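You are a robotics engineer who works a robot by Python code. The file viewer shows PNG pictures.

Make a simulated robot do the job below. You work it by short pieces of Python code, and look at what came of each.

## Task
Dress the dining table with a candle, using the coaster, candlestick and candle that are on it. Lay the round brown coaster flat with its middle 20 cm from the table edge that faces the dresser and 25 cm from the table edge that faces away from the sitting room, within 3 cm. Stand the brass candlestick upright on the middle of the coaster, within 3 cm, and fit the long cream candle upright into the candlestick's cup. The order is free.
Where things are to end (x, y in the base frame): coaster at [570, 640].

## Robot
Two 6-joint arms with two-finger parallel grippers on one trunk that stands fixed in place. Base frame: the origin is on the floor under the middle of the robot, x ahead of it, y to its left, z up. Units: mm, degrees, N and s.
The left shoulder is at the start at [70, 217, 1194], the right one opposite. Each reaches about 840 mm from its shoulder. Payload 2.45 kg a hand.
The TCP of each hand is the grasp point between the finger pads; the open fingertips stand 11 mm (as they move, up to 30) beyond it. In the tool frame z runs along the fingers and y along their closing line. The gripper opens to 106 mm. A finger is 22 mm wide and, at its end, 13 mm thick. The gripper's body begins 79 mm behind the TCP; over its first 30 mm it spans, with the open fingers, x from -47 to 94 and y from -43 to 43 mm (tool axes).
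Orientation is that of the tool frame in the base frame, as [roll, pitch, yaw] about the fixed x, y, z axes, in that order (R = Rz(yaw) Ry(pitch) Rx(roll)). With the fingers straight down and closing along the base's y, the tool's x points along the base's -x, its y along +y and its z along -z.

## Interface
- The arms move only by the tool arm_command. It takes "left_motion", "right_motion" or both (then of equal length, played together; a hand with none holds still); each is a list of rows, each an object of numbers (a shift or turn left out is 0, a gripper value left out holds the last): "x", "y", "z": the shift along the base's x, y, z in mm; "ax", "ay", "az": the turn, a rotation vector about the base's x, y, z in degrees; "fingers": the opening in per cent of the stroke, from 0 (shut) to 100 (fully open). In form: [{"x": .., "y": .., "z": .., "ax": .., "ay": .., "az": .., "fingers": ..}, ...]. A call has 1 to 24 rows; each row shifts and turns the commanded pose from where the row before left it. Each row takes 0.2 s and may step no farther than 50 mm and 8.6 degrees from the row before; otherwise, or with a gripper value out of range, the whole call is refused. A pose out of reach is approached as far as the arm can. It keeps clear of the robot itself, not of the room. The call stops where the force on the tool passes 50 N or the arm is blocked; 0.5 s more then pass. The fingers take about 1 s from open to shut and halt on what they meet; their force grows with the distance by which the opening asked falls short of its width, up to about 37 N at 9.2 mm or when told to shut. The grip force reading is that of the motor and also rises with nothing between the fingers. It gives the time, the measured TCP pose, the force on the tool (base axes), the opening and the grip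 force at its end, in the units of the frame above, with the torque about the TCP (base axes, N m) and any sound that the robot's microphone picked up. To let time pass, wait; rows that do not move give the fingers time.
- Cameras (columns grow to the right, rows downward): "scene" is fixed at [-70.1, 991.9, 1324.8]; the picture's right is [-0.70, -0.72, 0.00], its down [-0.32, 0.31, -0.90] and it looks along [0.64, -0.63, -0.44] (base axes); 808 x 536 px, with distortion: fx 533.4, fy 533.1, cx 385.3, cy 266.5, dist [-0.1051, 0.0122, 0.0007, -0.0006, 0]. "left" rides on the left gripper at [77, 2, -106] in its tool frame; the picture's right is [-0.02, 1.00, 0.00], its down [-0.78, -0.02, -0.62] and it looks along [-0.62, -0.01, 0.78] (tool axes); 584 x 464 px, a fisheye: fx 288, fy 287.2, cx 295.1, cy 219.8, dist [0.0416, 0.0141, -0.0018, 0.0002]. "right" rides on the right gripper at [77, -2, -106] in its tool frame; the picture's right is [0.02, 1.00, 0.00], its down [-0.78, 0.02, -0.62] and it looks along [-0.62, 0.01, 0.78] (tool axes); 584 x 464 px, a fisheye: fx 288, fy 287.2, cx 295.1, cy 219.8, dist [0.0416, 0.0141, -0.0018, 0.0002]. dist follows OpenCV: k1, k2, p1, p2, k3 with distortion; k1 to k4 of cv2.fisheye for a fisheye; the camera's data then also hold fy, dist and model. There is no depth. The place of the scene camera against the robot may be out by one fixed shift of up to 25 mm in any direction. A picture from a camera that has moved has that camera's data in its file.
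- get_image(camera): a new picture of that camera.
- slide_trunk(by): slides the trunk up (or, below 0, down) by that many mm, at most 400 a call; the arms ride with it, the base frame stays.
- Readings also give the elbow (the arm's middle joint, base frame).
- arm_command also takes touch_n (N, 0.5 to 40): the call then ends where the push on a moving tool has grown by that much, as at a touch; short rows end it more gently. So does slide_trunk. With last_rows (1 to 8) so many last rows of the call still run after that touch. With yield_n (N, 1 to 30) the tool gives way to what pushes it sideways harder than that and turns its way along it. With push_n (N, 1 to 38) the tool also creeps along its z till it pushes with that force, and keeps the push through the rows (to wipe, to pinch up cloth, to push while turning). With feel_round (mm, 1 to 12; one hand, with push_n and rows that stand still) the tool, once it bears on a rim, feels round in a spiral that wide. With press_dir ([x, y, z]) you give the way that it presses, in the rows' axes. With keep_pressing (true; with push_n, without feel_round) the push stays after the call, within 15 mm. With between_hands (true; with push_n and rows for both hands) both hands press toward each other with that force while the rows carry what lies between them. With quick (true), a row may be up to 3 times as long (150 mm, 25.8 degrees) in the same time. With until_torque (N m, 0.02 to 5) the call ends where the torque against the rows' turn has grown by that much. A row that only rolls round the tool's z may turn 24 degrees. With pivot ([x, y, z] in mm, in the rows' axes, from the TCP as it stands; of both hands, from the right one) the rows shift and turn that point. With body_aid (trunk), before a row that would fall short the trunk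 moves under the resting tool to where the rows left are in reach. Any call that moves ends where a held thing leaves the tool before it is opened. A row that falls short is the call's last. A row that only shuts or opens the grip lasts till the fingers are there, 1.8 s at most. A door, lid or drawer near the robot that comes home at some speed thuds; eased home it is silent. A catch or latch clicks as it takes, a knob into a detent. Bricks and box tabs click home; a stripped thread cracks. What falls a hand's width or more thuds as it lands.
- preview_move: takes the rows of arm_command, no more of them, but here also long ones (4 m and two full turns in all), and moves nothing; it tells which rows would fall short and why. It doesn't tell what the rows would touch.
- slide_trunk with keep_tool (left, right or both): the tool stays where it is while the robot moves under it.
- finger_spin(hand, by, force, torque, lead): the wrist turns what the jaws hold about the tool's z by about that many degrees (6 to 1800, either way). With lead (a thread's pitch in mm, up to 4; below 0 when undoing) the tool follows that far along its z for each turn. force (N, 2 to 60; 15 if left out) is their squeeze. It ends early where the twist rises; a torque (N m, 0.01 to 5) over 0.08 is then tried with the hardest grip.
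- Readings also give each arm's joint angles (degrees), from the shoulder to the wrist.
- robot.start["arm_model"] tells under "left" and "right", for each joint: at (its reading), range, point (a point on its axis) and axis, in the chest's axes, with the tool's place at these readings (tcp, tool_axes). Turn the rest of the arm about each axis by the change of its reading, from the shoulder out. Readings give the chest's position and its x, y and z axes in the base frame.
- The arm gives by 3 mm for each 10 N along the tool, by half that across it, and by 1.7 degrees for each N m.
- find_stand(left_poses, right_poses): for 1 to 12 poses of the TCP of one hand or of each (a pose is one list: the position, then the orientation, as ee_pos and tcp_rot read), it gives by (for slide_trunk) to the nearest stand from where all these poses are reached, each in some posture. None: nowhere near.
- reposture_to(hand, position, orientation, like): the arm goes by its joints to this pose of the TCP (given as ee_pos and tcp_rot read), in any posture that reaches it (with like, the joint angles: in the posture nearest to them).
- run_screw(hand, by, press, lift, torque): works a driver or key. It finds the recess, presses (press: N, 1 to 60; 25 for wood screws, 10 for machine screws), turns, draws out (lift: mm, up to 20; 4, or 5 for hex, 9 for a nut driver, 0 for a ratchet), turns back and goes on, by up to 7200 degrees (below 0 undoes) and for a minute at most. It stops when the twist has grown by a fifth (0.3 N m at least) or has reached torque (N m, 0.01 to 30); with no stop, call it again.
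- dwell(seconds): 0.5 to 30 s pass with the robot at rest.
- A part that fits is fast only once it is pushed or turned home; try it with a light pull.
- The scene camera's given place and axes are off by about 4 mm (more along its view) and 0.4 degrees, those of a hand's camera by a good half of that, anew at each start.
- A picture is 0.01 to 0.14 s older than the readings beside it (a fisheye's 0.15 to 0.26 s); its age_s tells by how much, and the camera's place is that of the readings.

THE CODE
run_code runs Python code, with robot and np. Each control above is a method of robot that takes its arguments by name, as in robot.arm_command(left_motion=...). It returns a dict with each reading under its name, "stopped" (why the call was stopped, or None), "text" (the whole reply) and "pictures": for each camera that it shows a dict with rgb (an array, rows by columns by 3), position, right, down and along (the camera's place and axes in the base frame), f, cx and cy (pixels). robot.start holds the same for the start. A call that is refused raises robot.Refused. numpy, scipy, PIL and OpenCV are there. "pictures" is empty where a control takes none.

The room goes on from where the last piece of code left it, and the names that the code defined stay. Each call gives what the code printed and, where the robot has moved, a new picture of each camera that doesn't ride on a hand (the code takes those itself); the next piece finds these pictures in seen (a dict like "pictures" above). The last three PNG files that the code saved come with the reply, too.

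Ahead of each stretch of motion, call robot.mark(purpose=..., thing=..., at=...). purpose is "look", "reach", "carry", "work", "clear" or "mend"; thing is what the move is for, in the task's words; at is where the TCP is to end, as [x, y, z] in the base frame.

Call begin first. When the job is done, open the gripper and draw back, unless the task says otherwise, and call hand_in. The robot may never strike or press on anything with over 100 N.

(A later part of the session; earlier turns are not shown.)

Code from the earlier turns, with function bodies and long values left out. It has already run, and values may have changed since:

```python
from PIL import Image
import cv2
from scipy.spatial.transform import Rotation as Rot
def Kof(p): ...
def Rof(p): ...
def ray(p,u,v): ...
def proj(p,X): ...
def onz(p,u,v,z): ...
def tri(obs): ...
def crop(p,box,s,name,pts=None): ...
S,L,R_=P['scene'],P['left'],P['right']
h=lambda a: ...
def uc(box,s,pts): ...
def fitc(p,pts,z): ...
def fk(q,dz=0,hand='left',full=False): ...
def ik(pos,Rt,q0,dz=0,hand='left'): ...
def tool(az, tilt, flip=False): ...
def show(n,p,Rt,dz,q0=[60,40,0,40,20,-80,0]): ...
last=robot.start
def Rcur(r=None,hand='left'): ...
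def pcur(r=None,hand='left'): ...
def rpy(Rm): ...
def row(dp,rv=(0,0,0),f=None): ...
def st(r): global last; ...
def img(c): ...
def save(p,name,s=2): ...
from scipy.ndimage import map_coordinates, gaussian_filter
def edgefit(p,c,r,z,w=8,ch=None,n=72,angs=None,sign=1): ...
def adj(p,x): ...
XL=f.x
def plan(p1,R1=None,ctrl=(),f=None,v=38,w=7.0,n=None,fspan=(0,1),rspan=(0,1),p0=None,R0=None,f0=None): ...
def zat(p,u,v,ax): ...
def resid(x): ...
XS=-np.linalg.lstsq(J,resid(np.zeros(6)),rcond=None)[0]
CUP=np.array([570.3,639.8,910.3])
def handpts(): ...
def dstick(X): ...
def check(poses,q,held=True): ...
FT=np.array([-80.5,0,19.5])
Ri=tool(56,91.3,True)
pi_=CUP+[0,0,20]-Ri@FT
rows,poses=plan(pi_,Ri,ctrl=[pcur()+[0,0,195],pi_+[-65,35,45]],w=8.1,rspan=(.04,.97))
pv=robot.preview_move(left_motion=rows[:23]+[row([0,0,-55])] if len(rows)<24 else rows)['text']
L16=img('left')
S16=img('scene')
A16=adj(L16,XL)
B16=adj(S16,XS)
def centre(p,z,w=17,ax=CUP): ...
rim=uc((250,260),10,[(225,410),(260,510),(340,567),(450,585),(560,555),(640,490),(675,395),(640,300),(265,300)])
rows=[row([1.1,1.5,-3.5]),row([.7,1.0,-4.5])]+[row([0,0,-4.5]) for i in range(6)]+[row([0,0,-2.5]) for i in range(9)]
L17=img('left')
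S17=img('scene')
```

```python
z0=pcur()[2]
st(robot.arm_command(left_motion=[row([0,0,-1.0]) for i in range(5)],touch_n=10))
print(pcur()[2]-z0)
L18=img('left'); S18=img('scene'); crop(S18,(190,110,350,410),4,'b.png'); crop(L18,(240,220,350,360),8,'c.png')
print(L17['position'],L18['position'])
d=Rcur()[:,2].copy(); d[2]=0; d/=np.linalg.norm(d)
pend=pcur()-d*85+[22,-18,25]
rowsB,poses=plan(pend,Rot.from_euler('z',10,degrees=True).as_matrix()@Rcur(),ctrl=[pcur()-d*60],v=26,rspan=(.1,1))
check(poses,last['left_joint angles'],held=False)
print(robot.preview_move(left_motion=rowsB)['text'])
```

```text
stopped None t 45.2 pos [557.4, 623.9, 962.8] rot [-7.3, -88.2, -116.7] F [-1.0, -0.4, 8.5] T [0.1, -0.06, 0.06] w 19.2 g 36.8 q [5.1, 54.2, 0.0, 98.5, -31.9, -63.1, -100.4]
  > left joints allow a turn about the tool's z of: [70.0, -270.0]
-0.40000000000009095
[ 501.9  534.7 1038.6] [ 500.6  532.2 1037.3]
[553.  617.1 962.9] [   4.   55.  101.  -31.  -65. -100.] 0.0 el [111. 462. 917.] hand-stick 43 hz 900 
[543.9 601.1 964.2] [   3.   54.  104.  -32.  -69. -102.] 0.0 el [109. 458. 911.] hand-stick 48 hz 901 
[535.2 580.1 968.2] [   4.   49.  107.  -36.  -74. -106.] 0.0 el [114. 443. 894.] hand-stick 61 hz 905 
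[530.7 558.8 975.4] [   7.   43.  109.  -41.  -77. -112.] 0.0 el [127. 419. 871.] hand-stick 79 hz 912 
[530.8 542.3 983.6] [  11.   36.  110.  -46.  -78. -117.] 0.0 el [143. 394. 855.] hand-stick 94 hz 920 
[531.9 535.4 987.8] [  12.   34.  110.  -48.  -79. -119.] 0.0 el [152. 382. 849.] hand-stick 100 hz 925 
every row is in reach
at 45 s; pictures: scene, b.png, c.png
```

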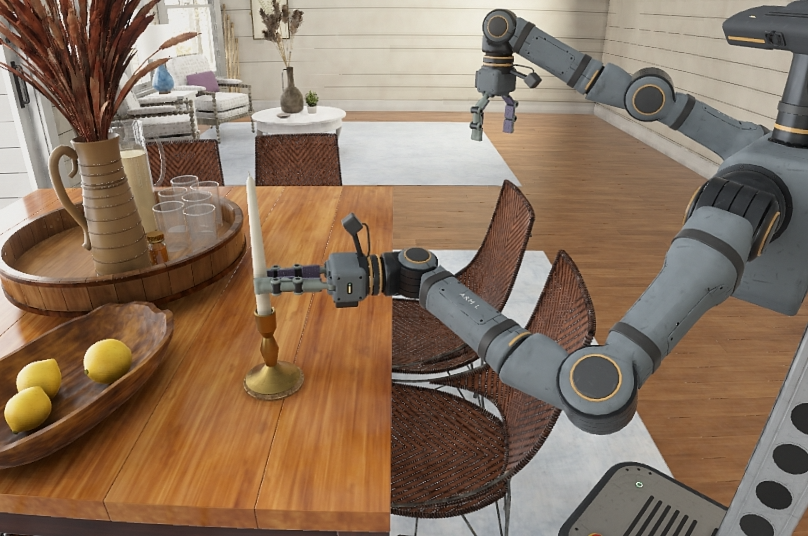

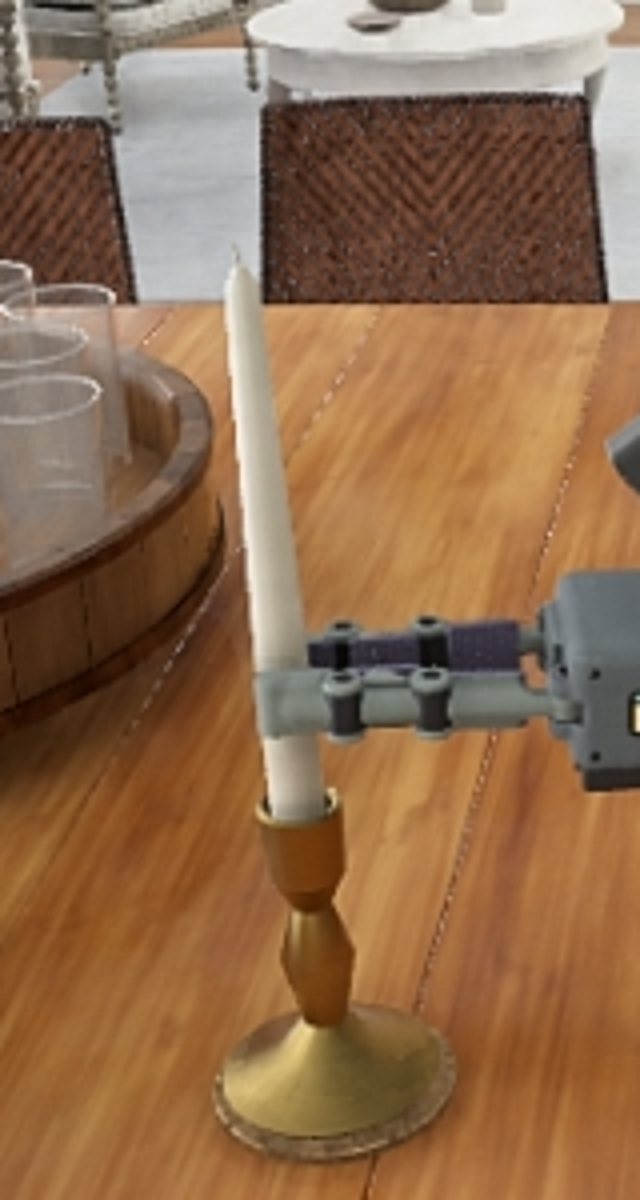

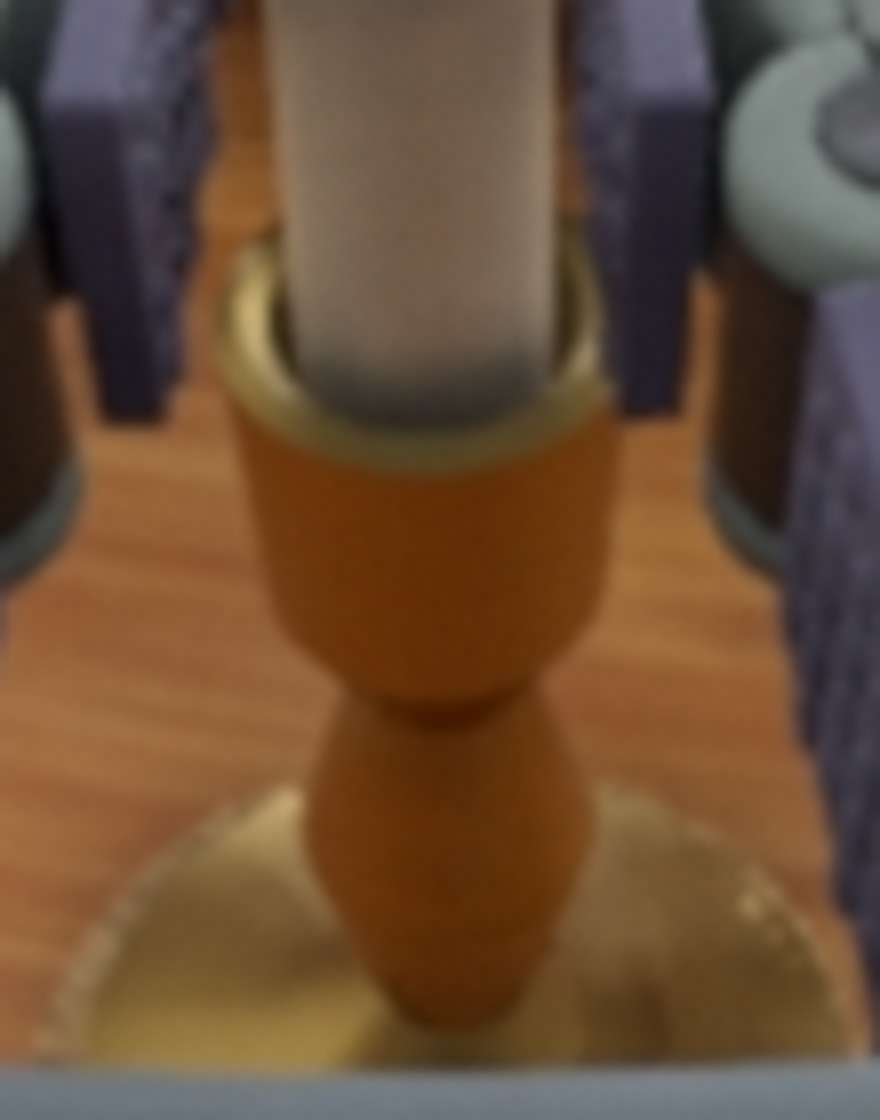

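```python
pend=pcur()-d*85+[10,-7,50]
rowsB,poses=plan(pend,tool(60,73,True),ctrl=[pcur()-d*55+[0,0,8]],v=26,w=5,rspan=(.1,1),f=80,f0=60)
check(poses,last['left_joint angles'],held=False)
print(robot.preview_move(left_motion=rowsB)['text'])
```

```text
[552.5 616.5 964.3] [   4.   56.  101.  -31.  -65. -100.] 0.0 el [111. 463. 918.] hand-stick 44 hz 901 
[542.6 600.4 969.5] [   3.   58.  106.  -25.  -71. -102.] 0.0 el [107. 470. 929.] hand-stick 52 hz 917 
[532.6 581.7 979.3] [   4.   60.  111.  -17.  -79. -106.] 0.0 el [110. 476. 939.] hand-stick 69 hz 934 
[525.2 564.4 992.8] [   8.   60.  115.  -11.  -86. -110.] 0.0 el [120. 476. 942.] hand-stick 89 hz 955 
[ 521.1  551.7 1006.2] [  13.   58.  116.   -8.  -91. -116.] 0.0 el [134. 469. 936.] hand-stick 107 hz 974 
[ 519.9  546.4 1012.8] [  15.   56.  117.   -7.  -94. -119.] 0.0 el [143. 465. 933.] hand-stick 115 hz 984 
every row is in reach
at 45 s; pictures: scene
```

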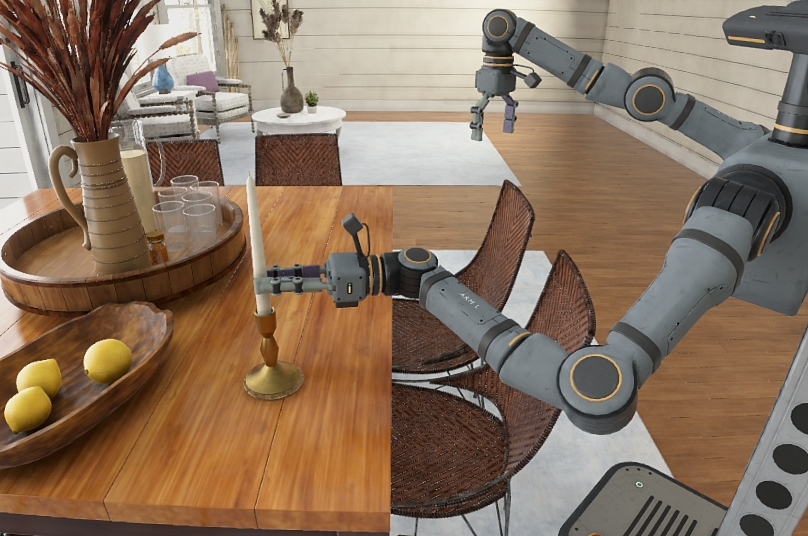

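```python
robot.mark(purpose='clear',thing='long cream candle',at=pend.round().tolist())
st(robot.arm_command(left_motion=[row([0,0,2.5]),row([0,0,2.5]),row([0,0,0],f=24),row([0,0,0],f=60)]))
L19=img('left'); save(L19,'c.png',1)
if last['stopped'] is None and last['left_width']>55:
    for i,r_ in enumerate(rowsB): r_['fingers']=60+40*(i+1)/len(rowsB)
    st(robot.arm_command(left_motion=rowsB))
L20=img('left'); S20=img('scene'); save(L20,'a.png'); crop(S20,(190,110,350,410),4,'b.png')
B20=adj(S20,XS); A20=adj(L20,XL)
for z in (925,950,1000,1050,1100): print(z,centre(B20,z,w=20)[:2],centre(A20,z,w=16)[:2])
```

```text
stopped None t 46.7 pos [559.2, 623.5, 963.0] rot [-24.1, -89.0, -99.8] F [-0.2, 0.5, 0.0] T [0.0, -0.01, 0.01] w 64.1 g 0.1 q [5.1, 55.0, 0.0, 99.0, -30.3, -63.8, -101.1]
  > left joints allow a turn about the tool's z of: [70.0, -270.0]
stopped None t 48.5 pos [522.5, 547.2, 1014.0] rot [179.6, -72.2, 60.4] F [0.0, -0.4, 0.4] T [-0.01, 0.01, -0.01] w 106.0 g 0.1 q [15.6, 56.3, 0.0, 116.6, -6.2, -94.3, -118.6]
  > left joints allow a turn about the tool's z of: [50.0, -290.0]
925 (np.float64(1.5), np.float64(21.1)) (np.float64(1.2), np.float64(21.8))
950 (np.float64(0.9), np.float64(21.6)) (np.float64(1.2), np.float64(21.0))
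1000 (np.float64(1.2), np.float64(18.7)) (np.float64(1.4), np.float64(18.7))
1050 (np.float64(1.2), np.float64(15.6)) (np.float64(1.9), np.float64(13.9))
1100 (np.float64(0.1), np.float64(14.9)) (np.float64(-6.1), np.float64(19.8))
at 49 s; pictures: scene, c.png, a.png, b.png
```

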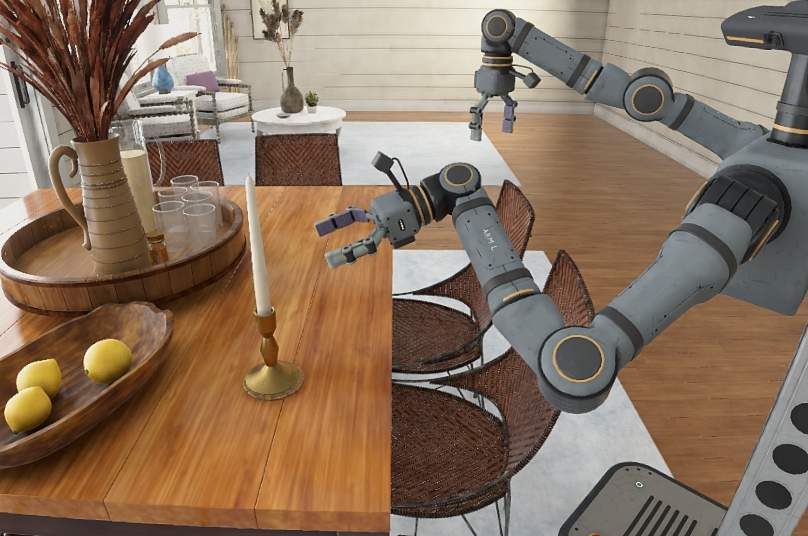

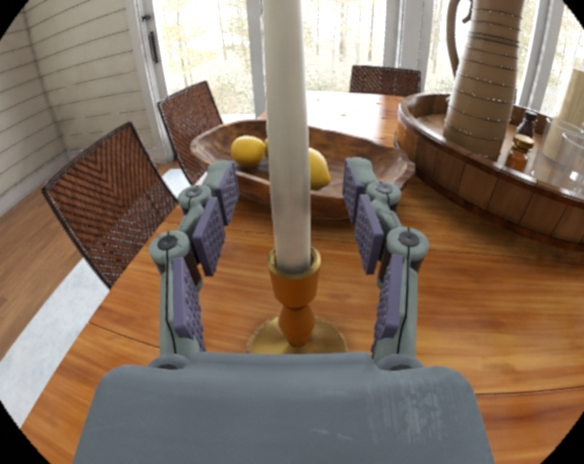

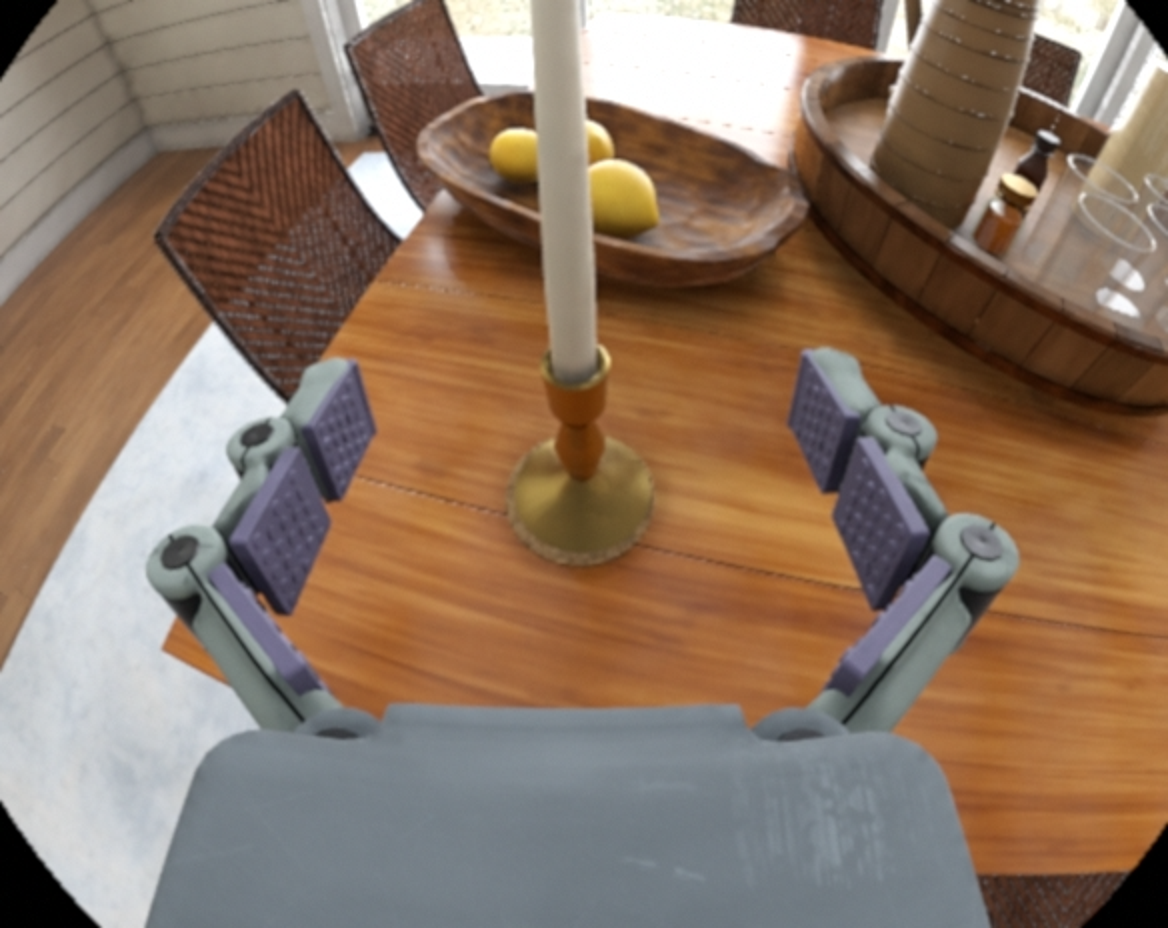

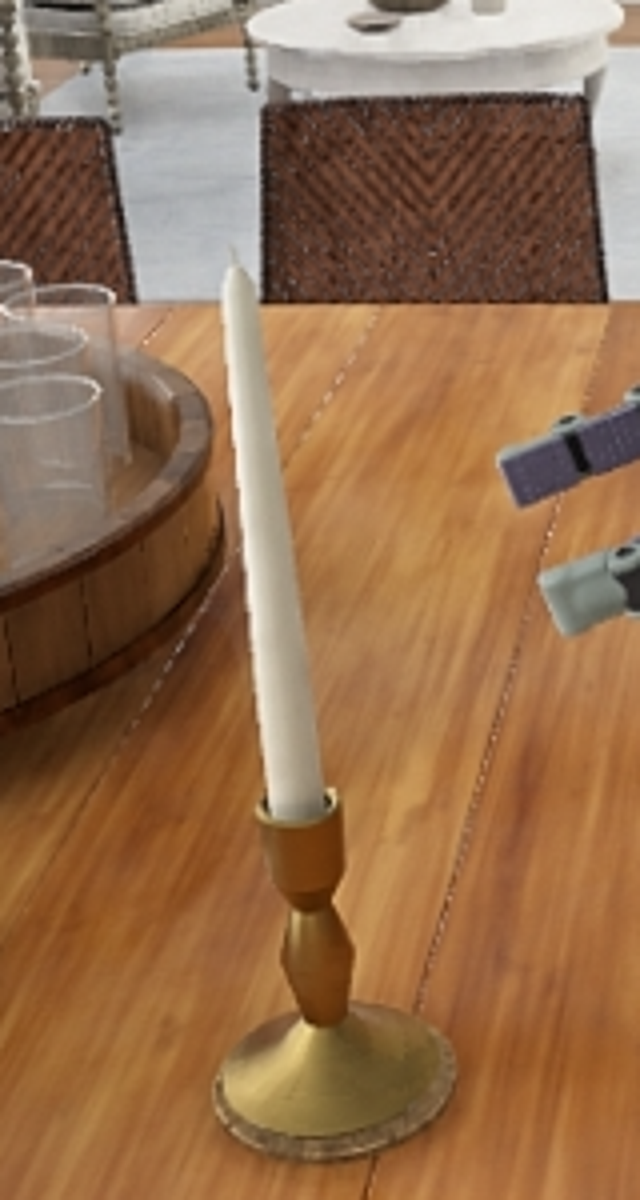

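```python
S21=img('scene'); B21=adj(S21,XS)
pts=uc((190,110),4,[(215,1098),(232,1132),(275,1152),(330,1156),(395,1138),(440,1105),(457,1068),(445,1038)])
c,dia,e=fitc(B21,pts,779); print('coaster',c,dia,e)
print('coaster (hand cam)',fitc(A20,[(h(a),h(b)) for a,b in [(506,503),(520,540),(550,560),(582,566),(615,558),(643,535),(656,497)]],778))
E=[onz(B21,h(a),h(b),774)[:2] for a,b in [(786,373),(781,1025),(0,987)]]
for a,b in ((E[0],E[1]),(E[1],E[2])):
    u=(b-a)/np.linalg.norm(b-a); print('to edge',abs(u[0]*(c-a)[1]-u[1]*(c-a)[0]))
Image.fromarray(np.abs(S21['rgb'].astype(int)-S['rgb']).sum(2).clip(0,255).astype(np.uint8)).save('a.png')
```

```text
coaster [569.8 640.3] 100.3 0.5
coaster (hand cam) (array([568.9, 641.5]), np.float64(100.3), np.float64(0.3))
to edge 197.02032326563796
to edge 256.27516813077756
at 49 s; pictures: a.png
```

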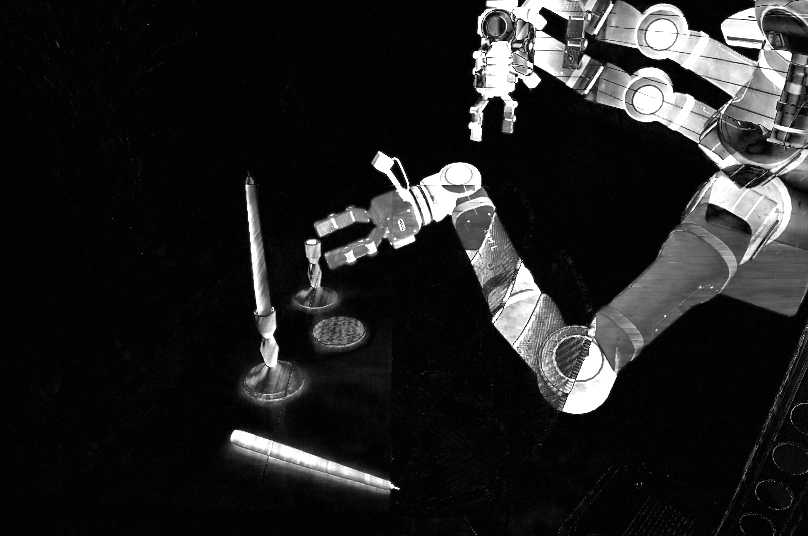

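Request:
hand_in()

```text
Handed in.
```

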